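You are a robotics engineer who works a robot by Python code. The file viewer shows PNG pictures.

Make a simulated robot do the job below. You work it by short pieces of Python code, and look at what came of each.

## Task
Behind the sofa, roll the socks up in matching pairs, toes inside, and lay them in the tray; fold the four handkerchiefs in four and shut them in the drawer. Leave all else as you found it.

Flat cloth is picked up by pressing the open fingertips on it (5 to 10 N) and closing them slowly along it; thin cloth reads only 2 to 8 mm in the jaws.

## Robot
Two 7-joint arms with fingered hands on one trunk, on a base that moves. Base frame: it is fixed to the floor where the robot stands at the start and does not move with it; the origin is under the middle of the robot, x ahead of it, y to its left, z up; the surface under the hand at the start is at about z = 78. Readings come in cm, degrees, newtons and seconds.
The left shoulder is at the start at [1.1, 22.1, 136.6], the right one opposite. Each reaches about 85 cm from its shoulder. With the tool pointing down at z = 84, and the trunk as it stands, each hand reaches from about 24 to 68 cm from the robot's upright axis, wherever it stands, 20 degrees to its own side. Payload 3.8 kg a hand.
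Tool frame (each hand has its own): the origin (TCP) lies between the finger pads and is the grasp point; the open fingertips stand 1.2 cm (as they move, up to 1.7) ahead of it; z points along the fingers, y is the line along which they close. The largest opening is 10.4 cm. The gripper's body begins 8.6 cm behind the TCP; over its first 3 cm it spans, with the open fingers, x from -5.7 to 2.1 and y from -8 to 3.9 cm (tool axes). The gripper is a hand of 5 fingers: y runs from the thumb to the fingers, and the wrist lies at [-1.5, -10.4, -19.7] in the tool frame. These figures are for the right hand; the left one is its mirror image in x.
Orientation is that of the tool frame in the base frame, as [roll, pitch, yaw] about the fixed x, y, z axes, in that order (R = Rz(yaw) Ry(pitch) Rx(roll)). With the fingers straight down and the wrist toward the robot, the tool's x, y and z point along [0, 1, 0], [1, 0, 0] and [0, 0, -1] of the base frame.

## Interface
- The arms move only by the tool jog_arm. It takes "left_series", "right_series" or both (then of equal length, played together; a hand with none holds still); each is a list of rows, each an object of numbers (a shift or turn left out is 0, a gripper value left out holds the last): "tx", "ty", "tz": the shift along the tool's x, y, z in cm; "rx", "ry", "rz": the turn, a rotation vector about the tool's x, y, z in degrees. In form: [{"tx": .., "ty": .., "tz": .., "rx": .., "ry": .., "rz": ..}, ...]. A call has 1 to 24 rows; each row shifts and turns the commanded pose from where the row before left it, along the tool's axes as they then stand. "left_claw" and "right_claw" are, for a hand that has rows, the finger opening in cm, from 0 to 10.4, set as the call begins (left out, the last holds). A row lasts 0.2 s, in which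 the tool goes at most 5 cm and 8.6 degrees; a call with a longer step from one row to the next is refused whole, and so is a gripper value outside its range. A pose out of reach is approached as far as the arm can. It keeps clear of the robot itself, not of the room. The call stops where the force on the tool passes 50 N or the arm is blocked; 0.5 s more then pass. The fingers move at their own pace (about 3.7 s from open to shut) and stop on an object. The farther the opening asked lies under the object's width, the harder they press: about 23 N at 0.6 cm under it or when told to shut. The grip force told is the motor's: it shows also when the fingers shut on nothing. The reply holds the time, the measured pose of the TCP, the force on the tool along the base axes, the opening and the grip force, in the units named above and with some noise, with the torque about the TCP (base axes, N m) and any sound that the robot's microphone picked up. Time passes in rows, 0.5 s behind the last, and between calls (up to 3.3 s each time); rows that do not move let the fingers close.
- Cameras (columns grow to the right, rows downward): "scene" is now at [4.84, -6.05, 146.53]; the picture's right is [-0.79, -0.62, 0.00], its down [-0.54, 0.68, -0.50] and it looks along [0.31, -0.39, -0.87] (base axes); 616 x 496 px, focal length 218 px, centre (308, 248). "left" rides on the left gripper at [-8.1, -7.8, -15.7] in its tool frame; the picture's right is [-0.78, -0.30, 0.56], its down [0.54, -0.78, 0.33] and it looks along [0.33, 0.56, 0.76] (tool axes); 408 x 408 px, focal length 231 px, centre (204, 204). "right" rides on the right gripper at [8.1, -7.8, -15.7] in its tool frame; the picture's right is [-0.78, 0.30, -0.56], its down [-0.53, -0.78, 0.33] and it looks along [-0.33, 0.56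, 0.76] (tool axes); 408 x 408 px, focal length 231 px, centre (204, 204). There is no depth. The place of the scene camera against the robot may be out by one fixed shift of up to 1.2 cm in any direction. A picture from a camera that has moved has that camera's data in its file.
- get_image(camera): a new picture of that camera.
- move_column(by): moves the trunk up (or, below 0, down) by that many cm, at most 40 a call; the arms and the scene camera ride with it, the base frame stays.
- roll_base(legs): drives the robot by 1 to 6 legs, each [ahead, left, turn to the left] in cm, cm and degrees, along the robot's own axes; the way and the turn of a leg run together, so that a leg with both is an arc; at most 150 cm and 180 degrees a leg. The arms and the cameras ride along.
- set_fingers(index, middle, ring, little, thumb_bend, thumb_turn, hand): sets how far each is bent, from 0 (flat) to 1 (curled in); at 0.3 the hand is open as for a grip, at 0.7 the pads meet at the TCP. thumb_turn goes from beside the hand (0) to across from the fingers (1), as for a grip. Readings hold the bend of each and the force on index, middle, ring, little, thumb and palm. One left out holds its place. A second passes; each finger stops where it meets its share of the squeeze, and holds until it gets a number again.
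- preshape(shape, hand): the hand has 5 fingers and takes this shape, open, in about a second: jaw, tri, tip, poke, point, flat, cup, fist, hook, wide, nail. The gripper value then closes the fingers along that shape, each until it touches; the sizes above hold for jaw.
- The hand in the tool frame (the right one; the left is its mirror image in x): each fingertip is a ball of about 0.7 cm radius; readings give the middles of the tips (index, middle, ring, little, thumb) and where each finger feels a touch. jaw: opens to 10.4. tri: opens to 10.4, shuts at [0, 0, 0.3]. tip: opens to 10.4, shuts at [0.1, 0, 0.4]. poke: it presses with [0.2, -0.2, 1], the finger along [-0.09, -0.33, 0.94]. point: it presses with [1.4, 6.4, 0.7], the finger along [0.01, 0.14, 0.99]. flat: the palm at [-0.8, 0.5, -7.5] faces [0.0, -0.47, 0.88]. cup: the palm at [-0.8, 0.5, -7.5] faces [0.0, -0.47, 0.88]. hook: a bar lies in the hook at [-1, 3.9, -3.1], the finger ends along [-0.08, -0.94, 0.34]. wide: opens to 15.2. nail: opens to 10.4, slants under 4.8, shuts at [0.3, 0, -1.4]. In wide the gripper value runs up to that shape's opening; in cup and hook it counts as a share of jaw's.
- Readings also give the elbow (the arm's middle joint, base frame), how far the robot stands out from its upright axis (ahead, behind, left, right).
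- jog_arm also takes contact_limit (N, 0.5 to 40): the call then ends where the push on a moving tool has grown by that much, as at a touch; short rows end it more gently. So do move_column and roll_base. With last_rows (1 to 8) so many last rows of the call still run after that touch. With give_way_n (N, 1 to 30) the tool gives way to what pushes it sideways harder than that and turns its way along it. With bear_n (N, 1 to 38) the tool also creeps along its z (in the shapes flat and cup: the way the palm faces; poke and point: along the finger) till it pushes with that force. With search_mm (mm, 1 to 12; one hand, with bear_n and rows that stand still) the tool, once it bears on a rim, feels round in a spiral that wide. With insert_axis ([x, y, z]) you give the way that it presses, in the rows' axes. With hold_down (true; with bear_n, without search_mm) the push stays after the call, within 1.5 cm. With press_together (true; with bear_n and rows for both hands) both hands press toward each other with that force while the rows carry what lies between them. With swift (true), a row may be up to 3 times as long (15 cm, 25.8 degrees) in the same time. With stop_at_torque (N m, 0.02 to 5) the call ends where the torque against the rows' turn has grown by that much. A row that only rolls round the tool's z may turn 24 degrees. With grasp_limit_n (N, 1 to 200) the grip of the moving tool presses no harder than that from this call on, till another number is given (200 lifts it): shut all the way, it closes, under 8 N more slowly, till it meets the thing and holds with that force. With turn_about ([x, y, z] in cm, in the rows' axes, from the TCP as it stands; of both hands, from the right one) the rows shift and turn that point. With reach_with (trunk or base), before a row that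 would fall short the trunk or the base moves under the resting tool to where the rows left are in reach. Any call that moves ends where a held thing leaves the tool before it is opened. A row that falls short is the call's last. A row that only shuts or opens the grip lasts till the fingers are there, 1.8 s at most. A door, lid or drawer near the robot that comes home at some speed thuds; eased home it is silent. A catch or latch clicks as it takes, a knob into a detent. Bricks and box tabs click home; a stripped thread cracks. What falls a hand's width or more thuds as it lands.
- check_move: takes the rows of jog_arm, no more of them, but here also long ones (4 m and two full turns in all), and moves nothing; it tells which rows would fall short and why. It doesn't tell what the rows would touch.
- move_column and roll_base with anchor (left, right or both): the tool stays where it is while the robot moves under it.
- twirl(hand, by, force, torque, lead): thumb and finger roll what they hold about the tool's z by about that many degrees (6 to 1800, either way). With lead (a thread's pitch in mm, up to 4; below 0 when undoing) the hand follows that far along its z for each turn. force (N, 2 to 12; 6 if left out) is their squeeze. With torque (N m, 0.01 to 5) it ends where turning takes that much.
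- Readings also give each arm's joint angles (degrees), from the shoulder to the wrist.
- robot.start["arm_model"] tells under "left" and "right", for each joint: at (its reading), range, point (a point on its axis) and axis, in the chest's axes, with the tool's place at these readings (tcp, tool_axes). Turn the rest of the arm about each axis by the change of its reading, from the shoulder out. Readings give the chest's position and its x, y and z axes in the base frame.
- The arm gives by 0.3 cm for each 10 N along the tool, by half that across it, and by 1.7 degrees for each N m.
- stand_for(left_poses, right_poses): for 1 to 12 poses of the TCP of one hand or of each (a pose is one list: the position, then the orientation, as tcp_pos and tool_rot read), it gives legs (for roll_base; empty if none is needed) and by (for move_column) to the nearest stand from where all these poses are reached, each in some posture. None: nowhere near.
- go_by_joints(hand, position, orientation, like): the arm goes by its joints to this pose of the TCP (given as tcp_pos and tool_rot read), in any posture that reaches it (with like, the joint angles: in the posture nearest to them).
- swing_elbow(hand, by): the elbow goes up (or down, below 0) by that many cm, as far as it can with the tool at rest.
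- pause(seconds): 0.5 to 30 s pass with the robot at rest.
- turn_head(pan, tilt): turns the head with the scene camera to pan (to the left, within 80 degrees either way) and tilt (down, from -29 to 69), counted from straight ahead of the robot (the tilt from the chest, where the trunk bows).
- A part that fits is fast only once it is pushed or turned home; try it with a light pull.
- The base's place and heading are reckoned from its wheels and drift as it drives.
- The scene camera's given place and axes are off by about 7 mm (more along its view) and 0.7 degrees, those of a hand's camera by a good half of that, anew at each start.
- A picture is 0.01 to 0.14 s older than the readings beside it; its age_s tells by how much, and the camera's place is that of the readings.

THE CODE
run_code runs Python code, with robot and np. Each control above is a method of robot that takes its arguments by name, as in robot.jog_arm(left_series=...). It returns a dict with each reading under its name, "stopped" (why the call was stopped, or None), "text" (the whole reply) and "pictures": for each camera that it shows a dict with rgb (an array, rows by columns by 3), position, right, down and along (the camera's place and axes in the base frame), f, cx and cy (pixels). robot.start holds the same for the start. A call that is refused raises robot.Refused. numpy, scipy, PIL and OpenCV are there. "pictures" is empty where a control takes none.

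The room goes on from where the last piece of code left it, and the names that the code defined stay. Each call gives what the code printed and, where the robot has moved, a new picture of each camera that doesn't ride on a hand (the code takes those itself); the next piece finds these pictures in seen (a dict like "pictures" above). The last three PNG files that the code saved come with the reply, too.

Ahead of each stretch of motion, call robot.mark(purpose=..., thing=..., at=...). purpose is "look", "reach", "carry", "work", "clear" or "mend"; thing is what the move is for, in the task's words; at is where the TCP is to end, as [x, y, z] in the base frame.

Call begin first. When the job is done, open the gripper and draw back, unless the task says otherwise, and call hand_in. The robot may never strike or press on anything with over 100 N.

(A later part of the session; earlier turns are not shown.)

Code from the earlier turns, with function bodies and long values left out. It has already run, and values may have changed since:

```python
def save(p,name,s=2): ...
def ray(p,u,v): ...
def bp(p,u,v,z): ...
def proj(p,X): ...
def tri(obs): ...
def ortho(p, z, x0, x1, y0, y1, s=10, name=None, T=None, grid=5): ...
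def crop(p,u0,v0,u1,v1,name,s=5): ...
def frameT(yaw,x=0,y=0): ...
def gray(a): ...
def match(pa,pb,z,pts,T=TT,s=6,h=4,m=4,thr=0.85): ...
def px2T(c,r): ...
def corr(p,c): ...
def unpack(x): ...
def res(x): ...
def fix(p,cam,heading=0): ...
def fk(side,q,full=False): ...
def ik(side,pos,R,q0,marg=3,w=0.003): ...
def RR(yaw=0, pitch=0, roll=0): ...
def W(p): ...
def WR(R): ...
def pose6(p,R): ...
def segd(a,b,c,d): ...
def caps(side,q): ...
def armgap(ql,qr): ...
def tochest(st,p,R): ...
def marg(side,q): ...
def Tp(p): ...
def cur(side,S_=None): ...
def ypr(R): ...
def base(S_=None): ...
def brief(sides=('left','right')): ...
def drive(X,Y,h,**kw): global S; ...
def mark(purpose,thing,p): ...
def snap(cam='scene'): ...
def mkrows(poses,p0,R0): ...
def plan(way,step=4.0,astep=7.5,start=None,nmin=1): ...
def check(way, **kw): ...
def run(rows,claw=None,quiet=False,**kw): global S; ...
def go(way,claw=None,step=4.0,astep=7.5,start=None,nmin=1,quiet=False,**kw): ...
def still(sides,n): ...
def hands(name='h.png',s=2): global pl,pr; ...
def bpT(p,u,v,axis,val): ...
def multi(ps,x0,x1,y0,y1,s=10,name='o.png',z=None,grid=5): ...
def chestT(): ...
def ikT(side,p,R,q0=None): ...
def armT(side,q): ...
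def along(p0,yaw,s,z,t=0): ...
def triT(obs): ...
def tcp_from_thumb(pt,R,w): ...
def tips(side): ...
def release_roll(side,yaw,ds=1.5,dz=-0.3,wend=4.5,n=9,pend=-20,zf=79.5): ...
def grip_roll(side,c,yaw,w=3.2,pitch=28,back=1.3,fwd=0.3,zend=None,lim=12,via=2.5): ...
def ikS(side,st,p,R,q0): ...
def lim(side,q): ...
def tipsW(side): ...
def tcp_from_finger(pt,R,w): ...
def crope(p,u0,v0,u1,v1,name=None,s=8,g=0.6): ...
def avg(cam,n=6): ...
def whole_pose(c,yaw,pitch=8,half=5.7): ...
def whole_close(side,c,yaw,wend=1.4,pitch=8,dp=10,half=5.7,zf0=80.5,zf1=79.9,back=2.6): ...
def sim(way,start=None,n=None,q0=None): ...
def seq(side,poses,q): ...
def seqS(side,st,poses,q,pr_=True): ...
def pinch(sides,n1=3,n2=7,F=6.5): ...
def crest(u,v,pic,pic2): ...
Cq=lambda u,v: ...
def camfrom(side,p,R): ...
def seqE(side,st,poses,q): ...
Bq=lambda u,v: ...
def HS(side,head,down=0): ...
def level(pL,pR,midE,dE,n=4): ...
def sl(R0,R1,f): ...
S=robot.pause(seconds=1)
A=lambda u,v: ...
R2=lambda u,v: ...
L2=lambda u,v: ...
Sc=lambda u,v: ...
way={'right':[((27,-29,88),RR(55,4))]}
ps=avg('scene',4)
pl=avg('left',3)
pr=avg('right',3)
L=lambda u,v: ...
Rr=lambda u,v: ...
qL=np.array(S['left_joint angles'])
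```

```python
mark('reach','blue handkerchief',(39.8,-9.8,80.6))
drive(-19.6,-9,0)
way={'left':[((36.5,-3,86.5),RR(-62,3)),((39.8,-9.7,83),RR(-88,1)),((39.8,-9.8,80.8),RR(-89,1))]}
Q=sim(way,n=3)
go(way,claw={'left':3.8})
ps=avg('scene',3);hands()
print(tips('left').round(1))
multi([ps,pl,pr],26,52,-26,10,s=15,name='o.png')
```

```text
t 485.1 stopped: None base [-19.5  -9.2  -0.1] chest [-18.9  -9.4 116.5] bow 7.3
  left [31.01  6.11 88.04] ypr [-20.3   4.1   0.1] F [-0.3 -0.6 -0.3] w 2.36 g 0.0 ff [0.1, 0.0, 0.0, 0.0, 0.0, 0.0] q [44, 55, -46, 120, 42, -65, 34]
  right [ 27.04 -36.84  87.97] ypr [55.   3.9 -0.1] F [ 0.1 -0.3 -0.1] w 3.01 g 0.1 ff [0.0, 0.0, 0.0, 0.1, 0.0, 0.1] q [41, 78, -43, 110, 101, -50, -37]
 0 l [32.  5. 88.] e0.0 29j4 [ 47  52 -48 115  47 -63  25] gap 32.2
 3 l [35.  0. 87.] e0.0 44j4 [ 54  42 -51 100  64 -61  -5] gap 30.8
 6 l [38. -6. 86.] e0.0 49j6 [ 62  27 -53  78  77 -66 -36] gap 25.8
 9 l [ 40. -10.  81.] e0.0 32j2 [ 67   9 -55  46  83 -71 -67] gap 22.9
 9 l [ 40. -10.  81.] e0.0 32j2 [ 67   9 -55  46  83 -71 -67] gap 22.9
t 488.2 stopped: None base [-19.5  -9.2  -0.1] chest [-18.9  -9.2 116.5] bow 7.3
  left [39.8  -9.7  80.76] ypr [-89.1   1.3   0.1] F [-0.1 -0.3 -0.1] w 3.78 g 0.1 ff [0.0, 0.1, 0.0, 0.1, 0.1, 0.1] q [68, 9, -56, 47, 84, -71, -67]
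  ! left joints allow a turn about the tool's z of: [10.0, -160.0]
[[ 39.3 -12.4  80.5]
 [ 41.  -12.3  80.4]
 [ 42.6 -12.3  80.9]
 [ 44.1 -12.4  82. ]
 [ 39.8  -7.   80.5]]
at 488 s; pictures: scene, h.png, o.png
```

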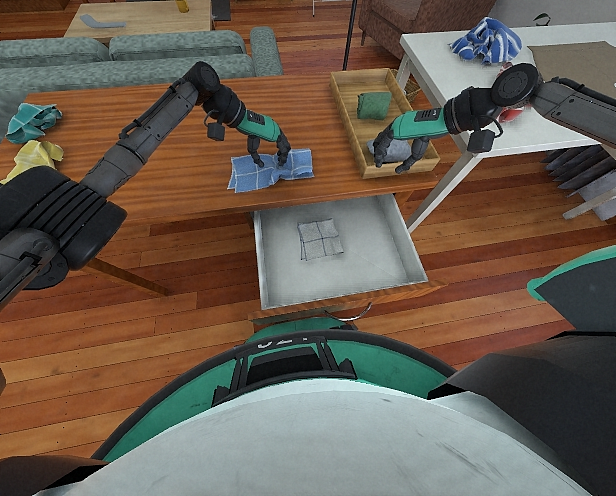

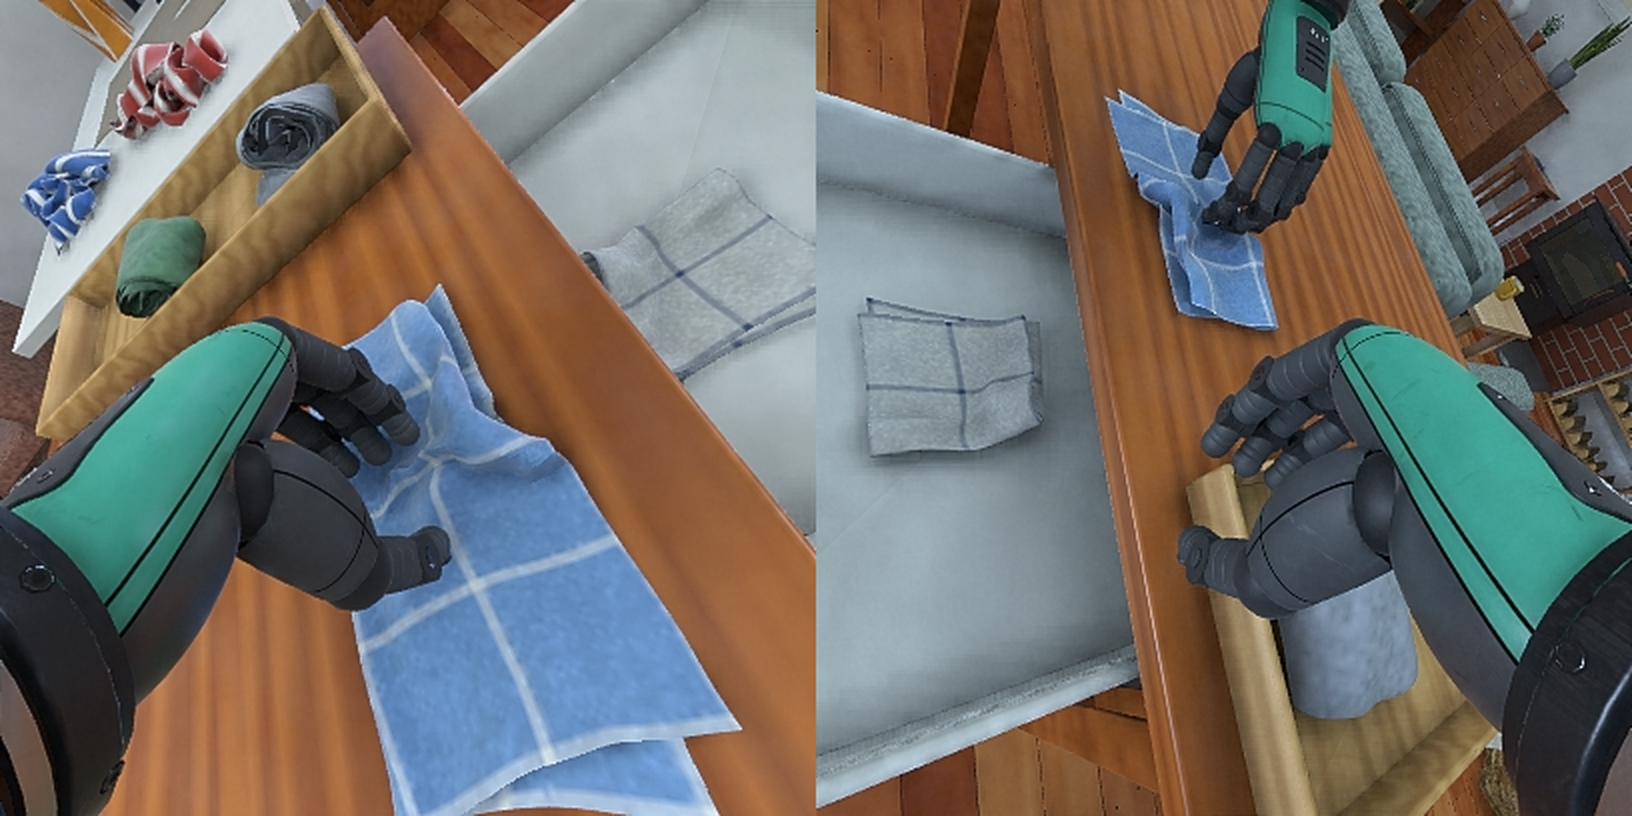

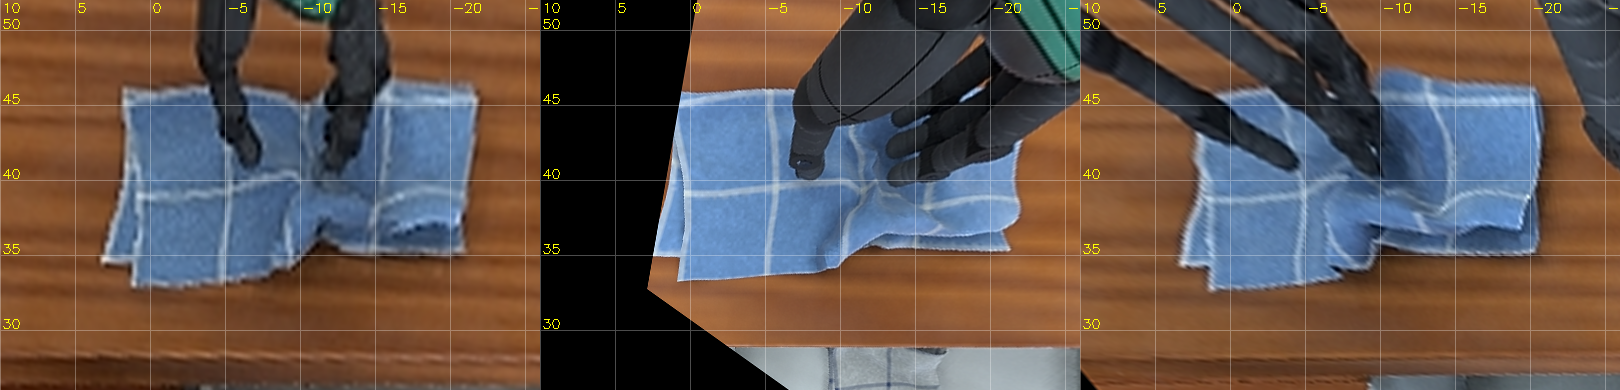

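```python
go({'left':[((40.2,-9.8,79.7),RR(-89,1))]},quiet=True,grasp_limit_n=19)
mark('work','blue handkerchief',(40.2,-9.8,79))
pinch(['left'],F=7)
print(S['left_fingertips'])
go({'left':[((40.2,-9.8,82.3),RR(-89,1))]},step=1.0,grasp_limit_n=14)
print(S['left_fingertips'])
ps=avg('scene',3);hands()
crop(pr,120,20,280,190,'b.png',6)
```

```text
contact z [np.float64(79.07)]
t 493.6 stopped: None base [-19.5  -9.2  -0.1] chest [-19.   -9.2 116.5] bow 7.2
  left [40.25 -9.91 79.27] ypr [-88.8   1.1  -0.1] F [-1.3 -0.2  7.2] w 0.0 g 18.6 ff [0.1, 0.0, 0.0, 0.0, 0.0, 0.0] q [68, 6, -55, 40, 84, -70, -70]
  ! left joints allow a turn about the tool's z of: [10.0, -160.0]
[[-0.38, 0.5, 0.43], [1.1, 0.25, 0.44], [2.77, -0.02, 0.05], [4.38, 0.1, -1.25], [0.06, -1.01, 0.38]]
t 495.6 stopped: None base [-19.5  -9.2  -0.1] chest [-18.9  -9.2 116.5] bow 7.3
  left [40.15 -9.69 81.98] ypr [-88.8   1.   -0.2] F [-0.4 -0.1 -0.1] w 0.0 g 13.9 ff [0.0, 0.1, 0.0, 0.1, 0.0, 0.1] q [69, 9, -55, 46, 84, -72, -66]
  ! left joints allow a turn about the tool's z of: [10.0, -160.0]
[[-0.62, 0.59, 0.49], [1.15, -0.03, 0.39], [2.77, -0.02, 0.05], [4.38, 0.1, -1.25], [-0.06, -0.88, 0.35]]
at 496 s; pictures: scene, h.png, b.png
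```

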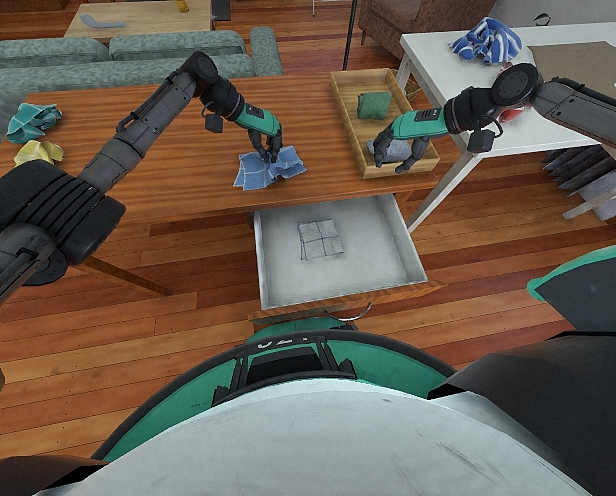

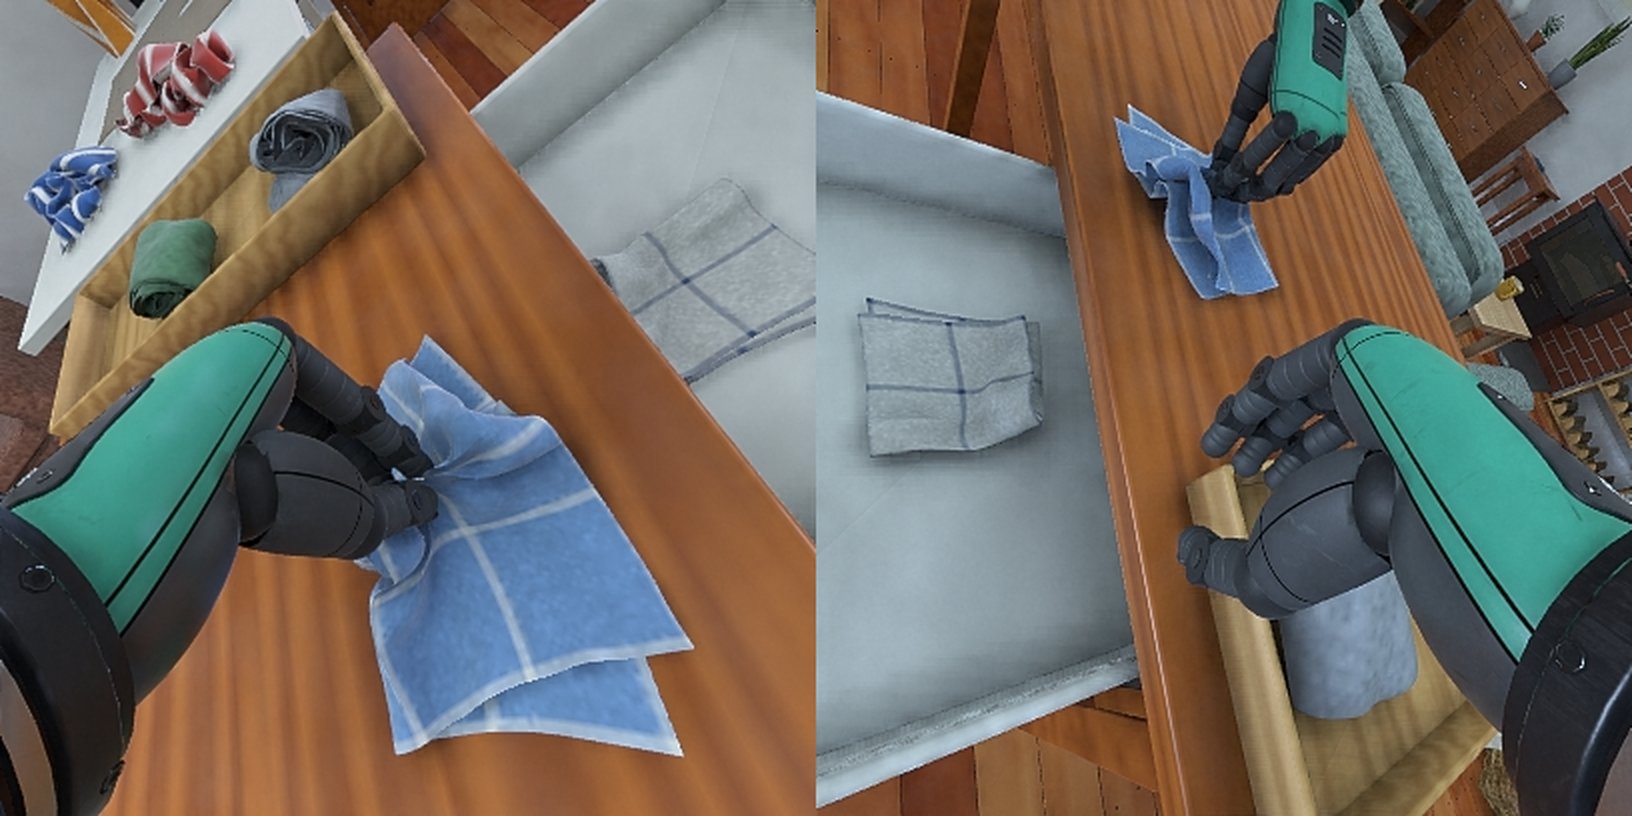

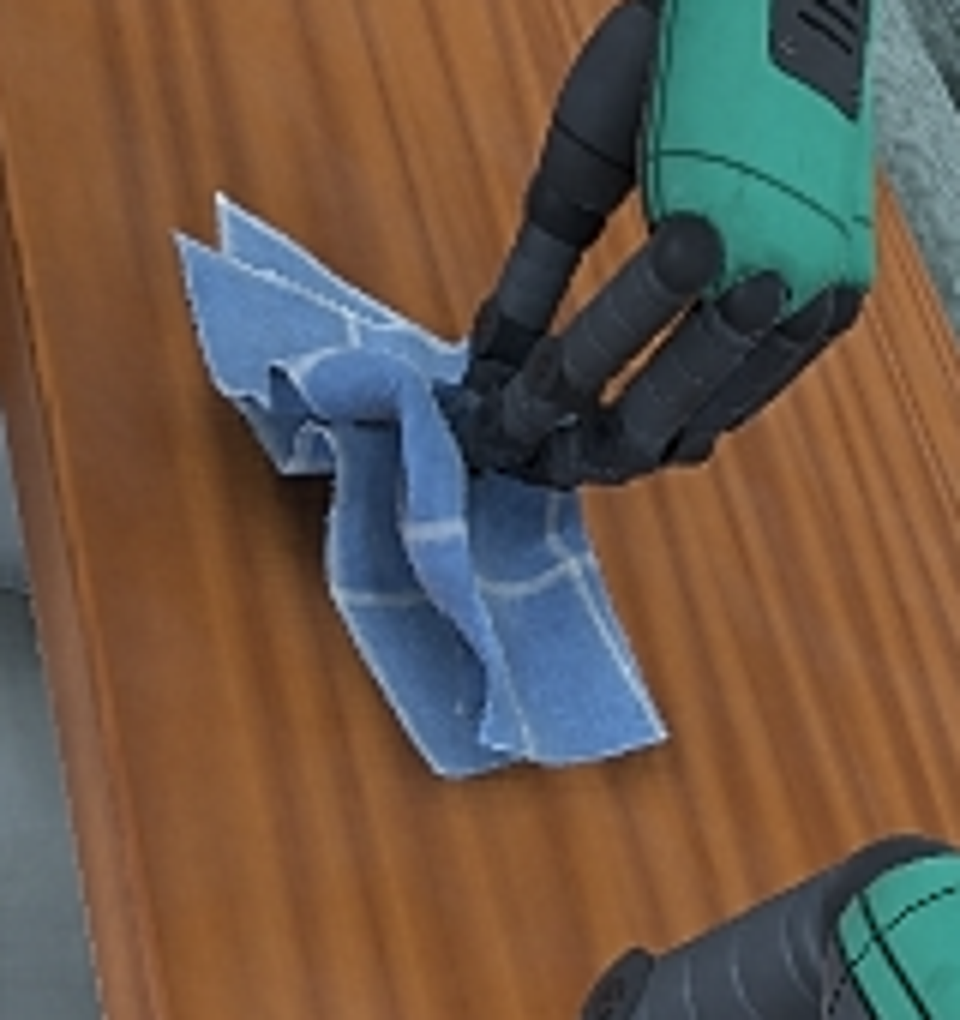

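```python
mark('carry','blue handkerchief',(38,-9.8,93))
go({'left':[((39.8,-9.8,88),RR(-89,1)),((38,-9.8,93),RR(-89,1))]},step=1.8)
print(S['left_fingertips'])
ps=avg('scene',3);hands()
crop(pr,80,0,280,190,'b.png',5)
crop(ps,215,100,330,210,'c.png',9)
```

```text
t 497.4 stopped: None base [-19.5  -9.2  -0.1] chest [-18.9  -9.2 116.5] bow 7.3
  left [37.92 -9.85 92.95] ypr [-89.2   0.6   0.1] F [-0.1 -0.3 -0.5] w 0.0 g 13.8 ff [0.1, 0.1, 0.1, 0.0, 0.0, 0.0] q [74, 15, -54, 65, 85, -80, -51]
  ! left joints allow a turn about the tool's z of: [30.0, -180.0]
[[-0.62, 0.59, 0.49], [1.15, -0.03, 0.39], [2.77, -0.02, 0.05], [4.38, 0.1, -1.25], [-0.06, -0.88, 0.35]]
at 498 s; pictures: scene, h.png, b.png, c.png
```

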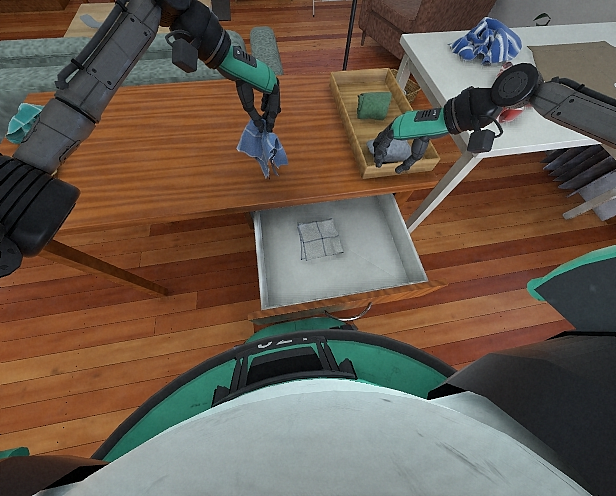

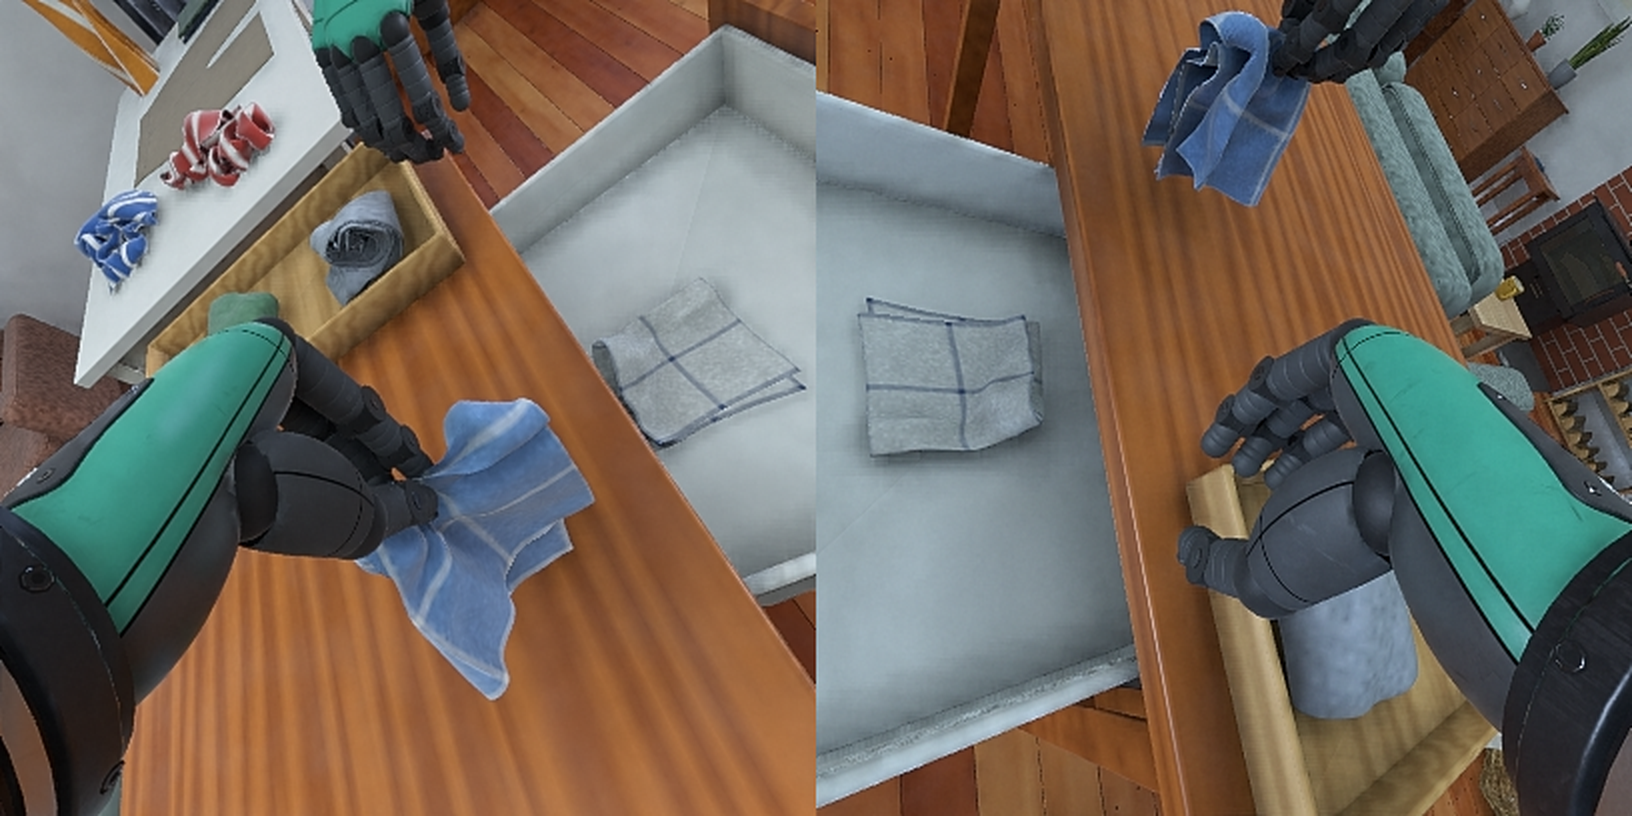

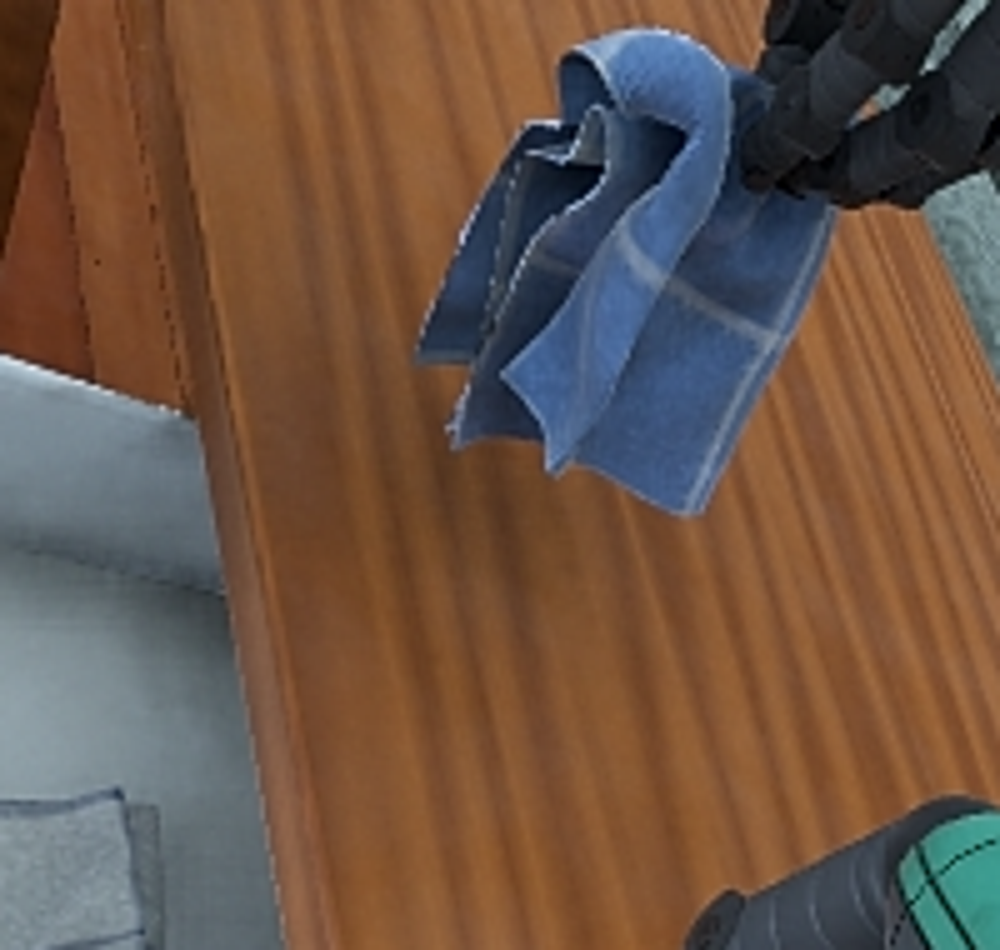

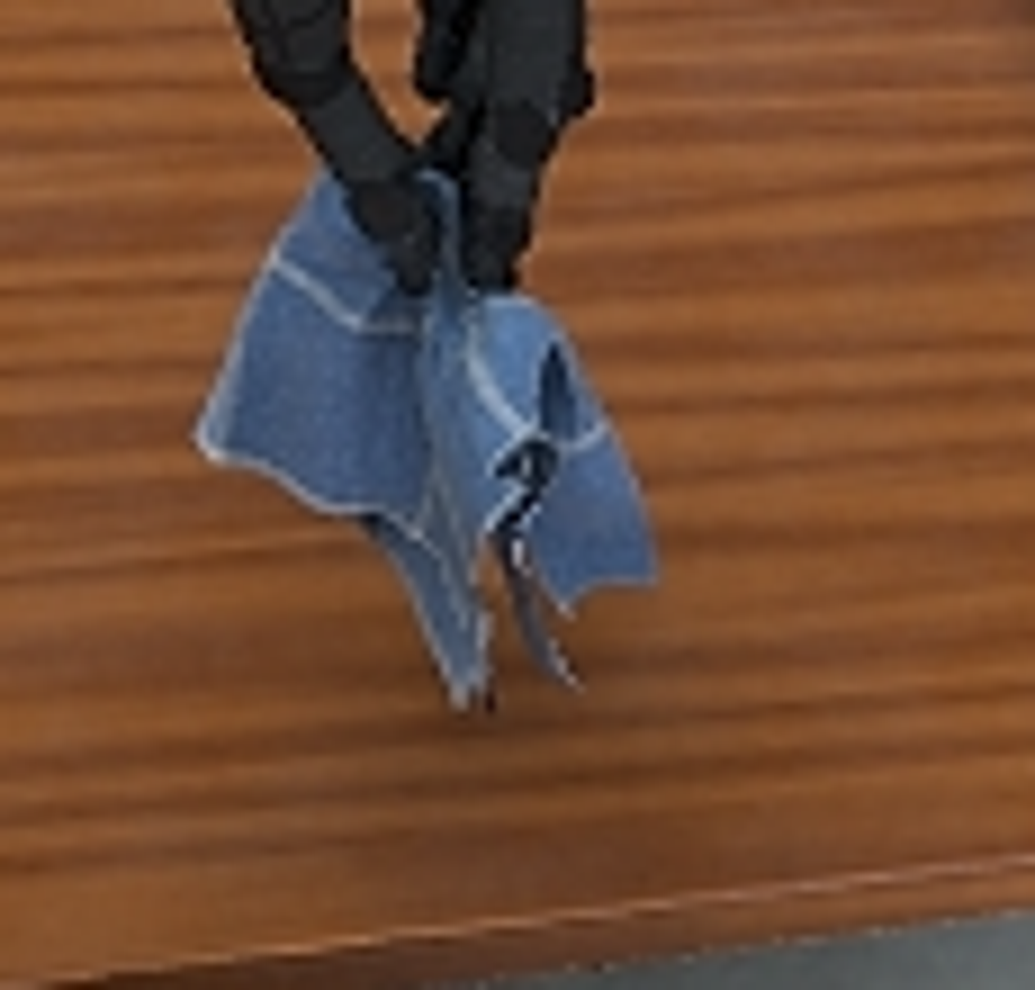

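```python
Rr=lambda u,v:(pr,80+u/5,v/5)
Sc=lambda u,v:(ps,215+u/9,100+v/9)
Lh=lambda u,v:(pl,u/2,v/2)
for n,o in dict(apex=[Rr(555,472),Sc(655,582)],corner=[Rr(502,375),Sc(567,610)],inR=[Rr(458,448),Sc(580,688)],outL=[Rr(418,360),Sc(460,705),Lh(594,500)],inL=[Rr(450,430),Sc(490,708),Lh(573,548)],foldL=[Sc(203,450),Lh(497,697)],apexq=[Rr(665,285),Sc(603,432)],arch=[Rr(612,85),Sc(540,437),Lh(522,402)]).items(): print(n,*triT(o))
print('foldR',bpT(*Rr(700,512),2,81.5).round(1),bpT(*Rr(700,512),2,82.5).round(1))
```

```text
apex [ 34.88 -13.67  83.83] 0.1
corner [ 33.5  -11.09  84.36] 0.8
inR [ 33.46 -11.16  81.53] 0.0
outL [32.69 -8.35 82.12] 4.4
inL [35.27 -7.99 79.38] 3.1
foldL [40.91 -1.82 84.73] 2.3
apexq [ 34.84 -12.64  89.33] 1.3
arch [ 32.03 -10.92  91.85] 3.2
foldR [43.9 -9.9 81.5] [ 42.6 -11.2  82.5]
at 498 s; pictures: none, as the robot has not moved
```

```python
mark('carry','blue handkerchief',(11.2,-27.5,66.3))
way={'left':[((22,-11.8,92.5),RR(-89,1)),((13,-12.6,85.5),RR(-90,0)),((11,-12.9,80),RR(-90,0)),((11,-13.6,77.5),RR(-90,0))]}
Q=sim(way,n=3)
go(way,step=3.0,quiet=True)
way={'left':[((11,-16.5,74.6),RR(-90,-1)),((11.1,-20.3,71.5),RR(-90,-2))]}
go(way,step=1.6)
ps=avg('scene',3);hands()
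crop(ps,245,195,400,315,'c.png',7)
```

```text
0 l [ 34. -10.  93.] e0.0 36j6 [ 69  21 -54  79  84 -79 -42] gap 19.6
 3 l [ 22. -12.  93.] e0.0 35j4 [ 60  30 -55 109  79 -77 -24] gap 17.7
 6 l [ 13. -13.  85.] e0.0 21j4 [ 49  36 -63 123  65 -70 -17] gap 19.7
 8 l [ 11. -14.  77.] e0.0 26j4 [ 42  35 -69 118  57 -61 -20] gap 21.5
t 502.8 stopped: None base [-19.5  -9.2  -0.1] chest [-18.9  -9.3 116.5] bow 7.3
  left [ 11.18 -20.33  71.47] ypr [-90.1  -2.    0. ] F [-0.3 -0.2 -0.1] w 0.0 g 14.0 ff [0.0, 0.1, 0.1, 0.1, 0.1, 0.0] q [40, 20, -74, 102, 49, -59, -20]
  ! left joints allow a turn about the tool's z of: [150.0, -110.0]
at 503 s; pictures: scene, h.png, c.png
```

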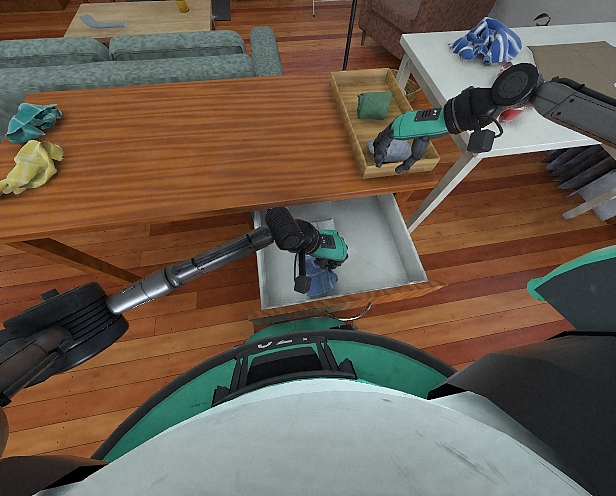

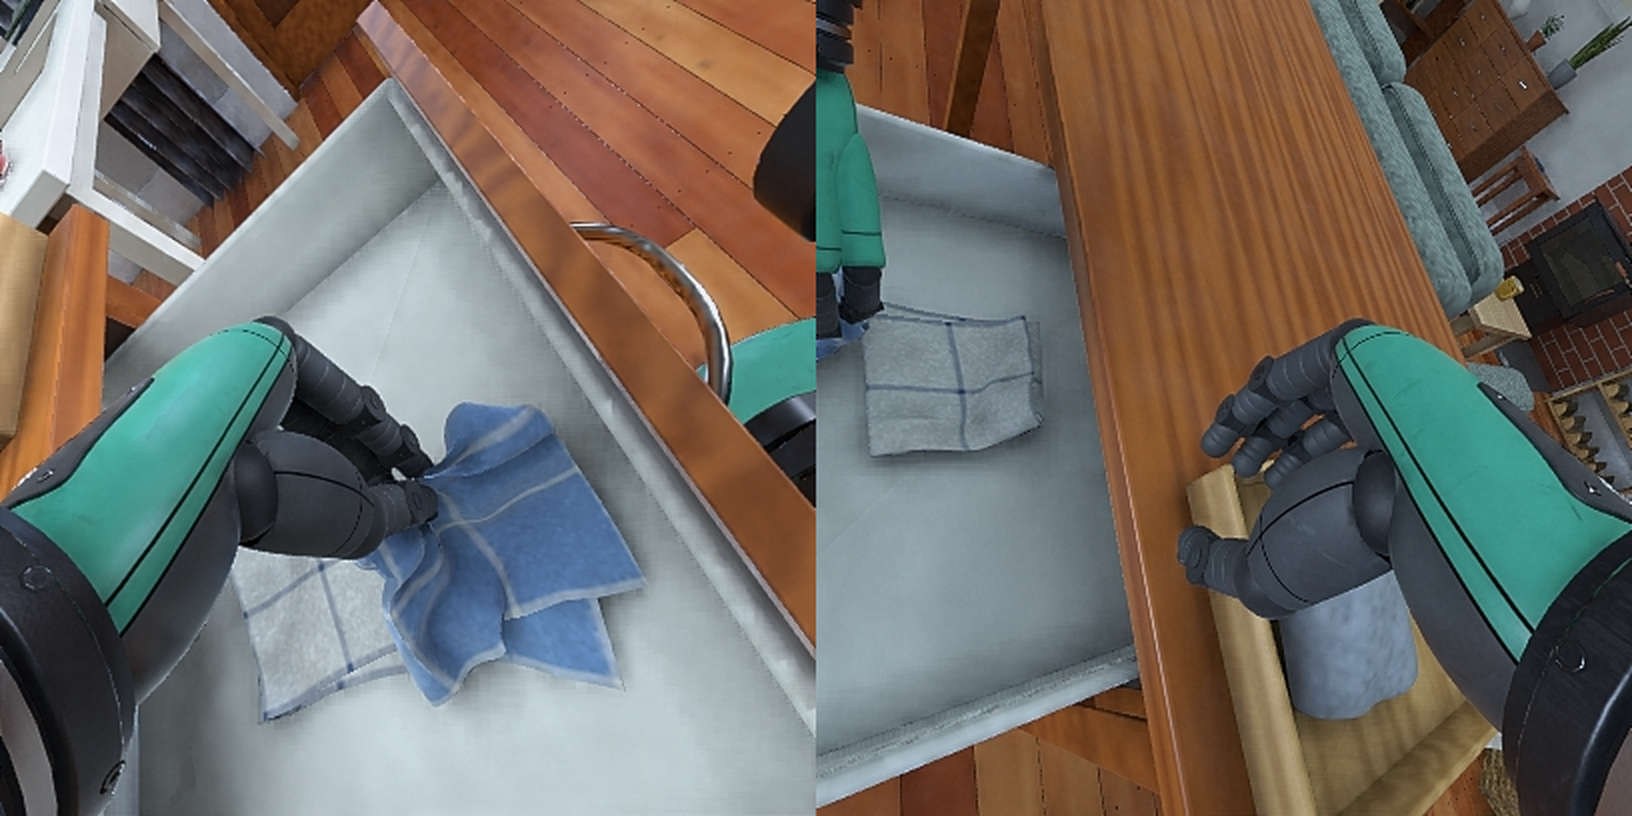

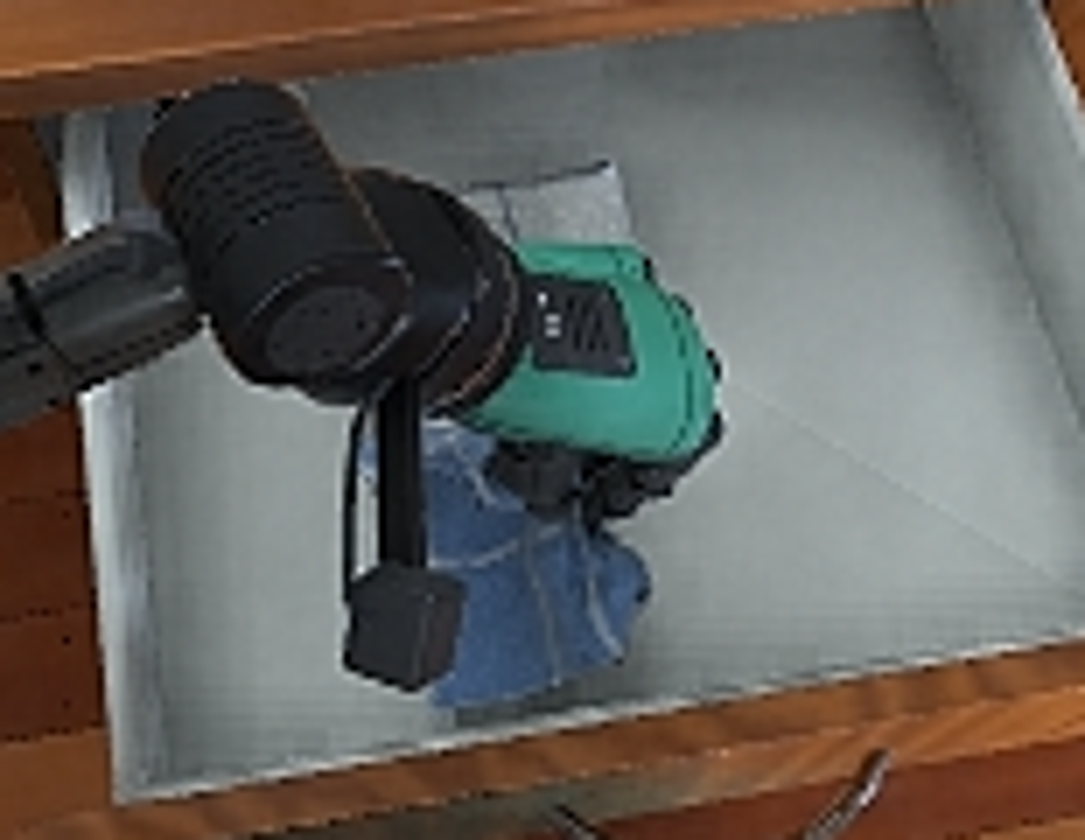

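```python
way={'left':[((11.4,-24,68.7),RR(-90,-3)),((11.8,-27.5,66.4),RR(-90,-4))]}
go(way,step=1.6,contact_limit=6)
ps=avg('scene',3);hands()
crop(ps,245,195,400,315,'c.png',7)
```

```text
t 506.9 stopped: None base [-19.5  -9.2  -0.1] chest [-18.9  -9.2 116.5] bow 7.3
  left [ 11.83 -27.45  66.46] ypr [-89.7  -4.2   0.2] F [-0.2 -0.2 -0.1] w 0.0 g 14.1 ff [0.0, 0.0, 0.1, 0.1, 0.0, 0.1] q [41, 4, -78, 81, 45, -55, -22]
  ! left joints allow a turn about the tool's z of: [60.0, -80.0]
at 507 s; pictures: scene, h.png, c.png
```

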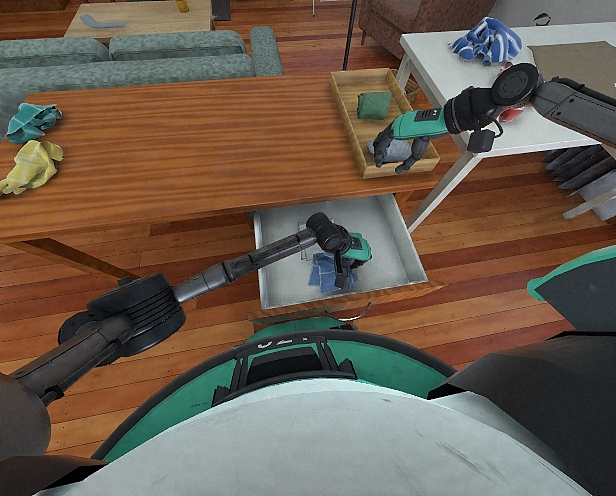

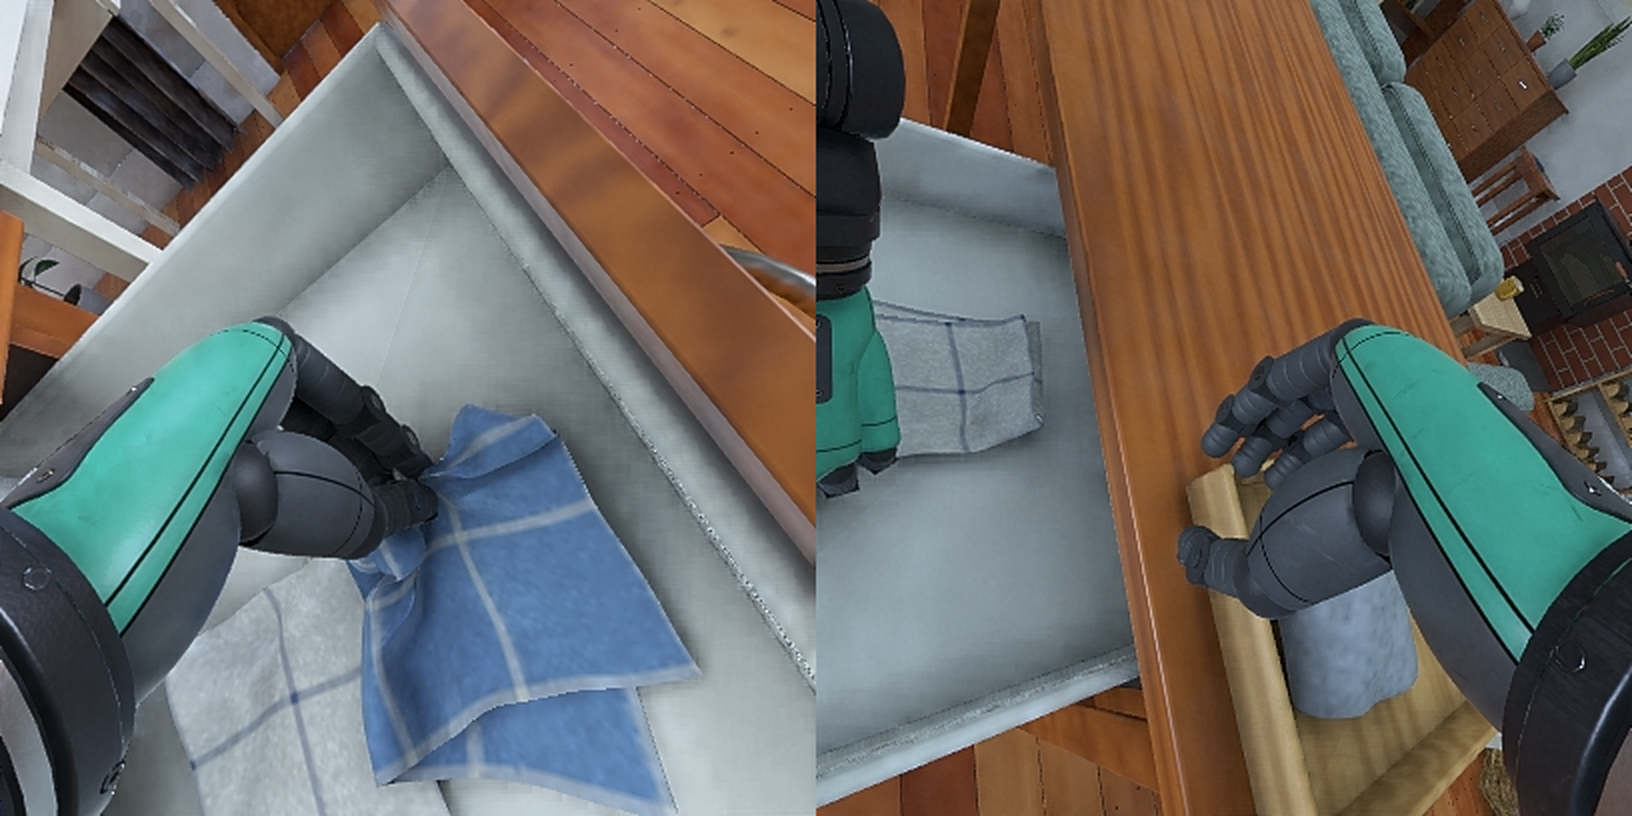

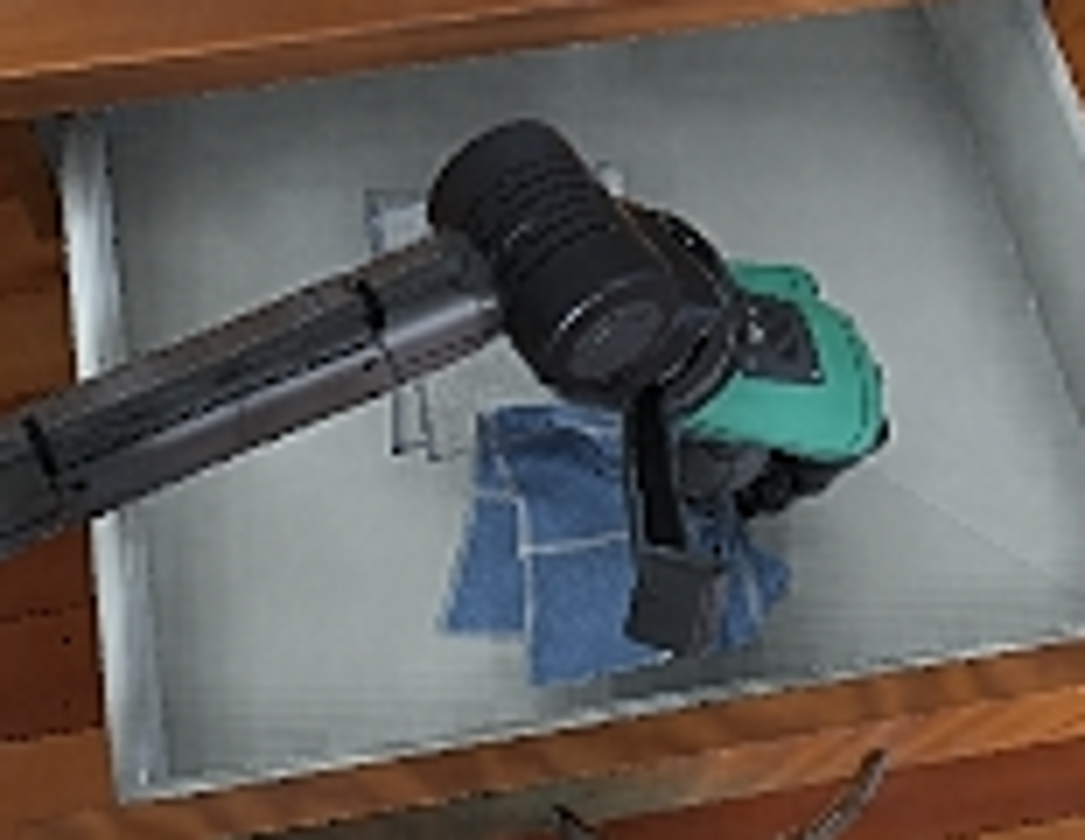

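```python
mark('clear','blue handkerchief',(14,-14,84))
way={'left':[((11.8,-28.0,66.7),RR(-90,-4)),((11.8,-28.8,67.6),RR(-90,-4)),((11.8,-29.3,70.5),RR(-90,-3))]}
go(way,claw={'left':2.4},nmin=6,quiet=True)
go({'left':[((12.5,-25,78),RR(-88,0)),((15,-14,84),RR(-75,3))]},step=3.5)
ps=avg('scene',4);hands()
crop(ps,245,195,400,315,'c.png',7)
multi([ps,pl,pr],0,32,-40,-4,s=15,name='o.png',z=64.9)
```

```text
t 510.5 stopped: None base [-19.5  -9.2  -0.1] chest [-18.9  -9.3 116.5] bow 7.3
  left [ 14.91 -13.99  83.93] ypr [-74.6   3.3  -0.2] F [-0.2 -0.3 -0.4] w 2.56 g 0.1 ff [0.0, 0.1, 0.1, 0.0, 0.1, 0.0] q [41, 34, -59, 124, 51, -66, -4]
  ! left joints allow a turn about the tool's z of: [190.0, -100.0]
at 510 s; pictures: scene, h.png, c.png, o.png
```

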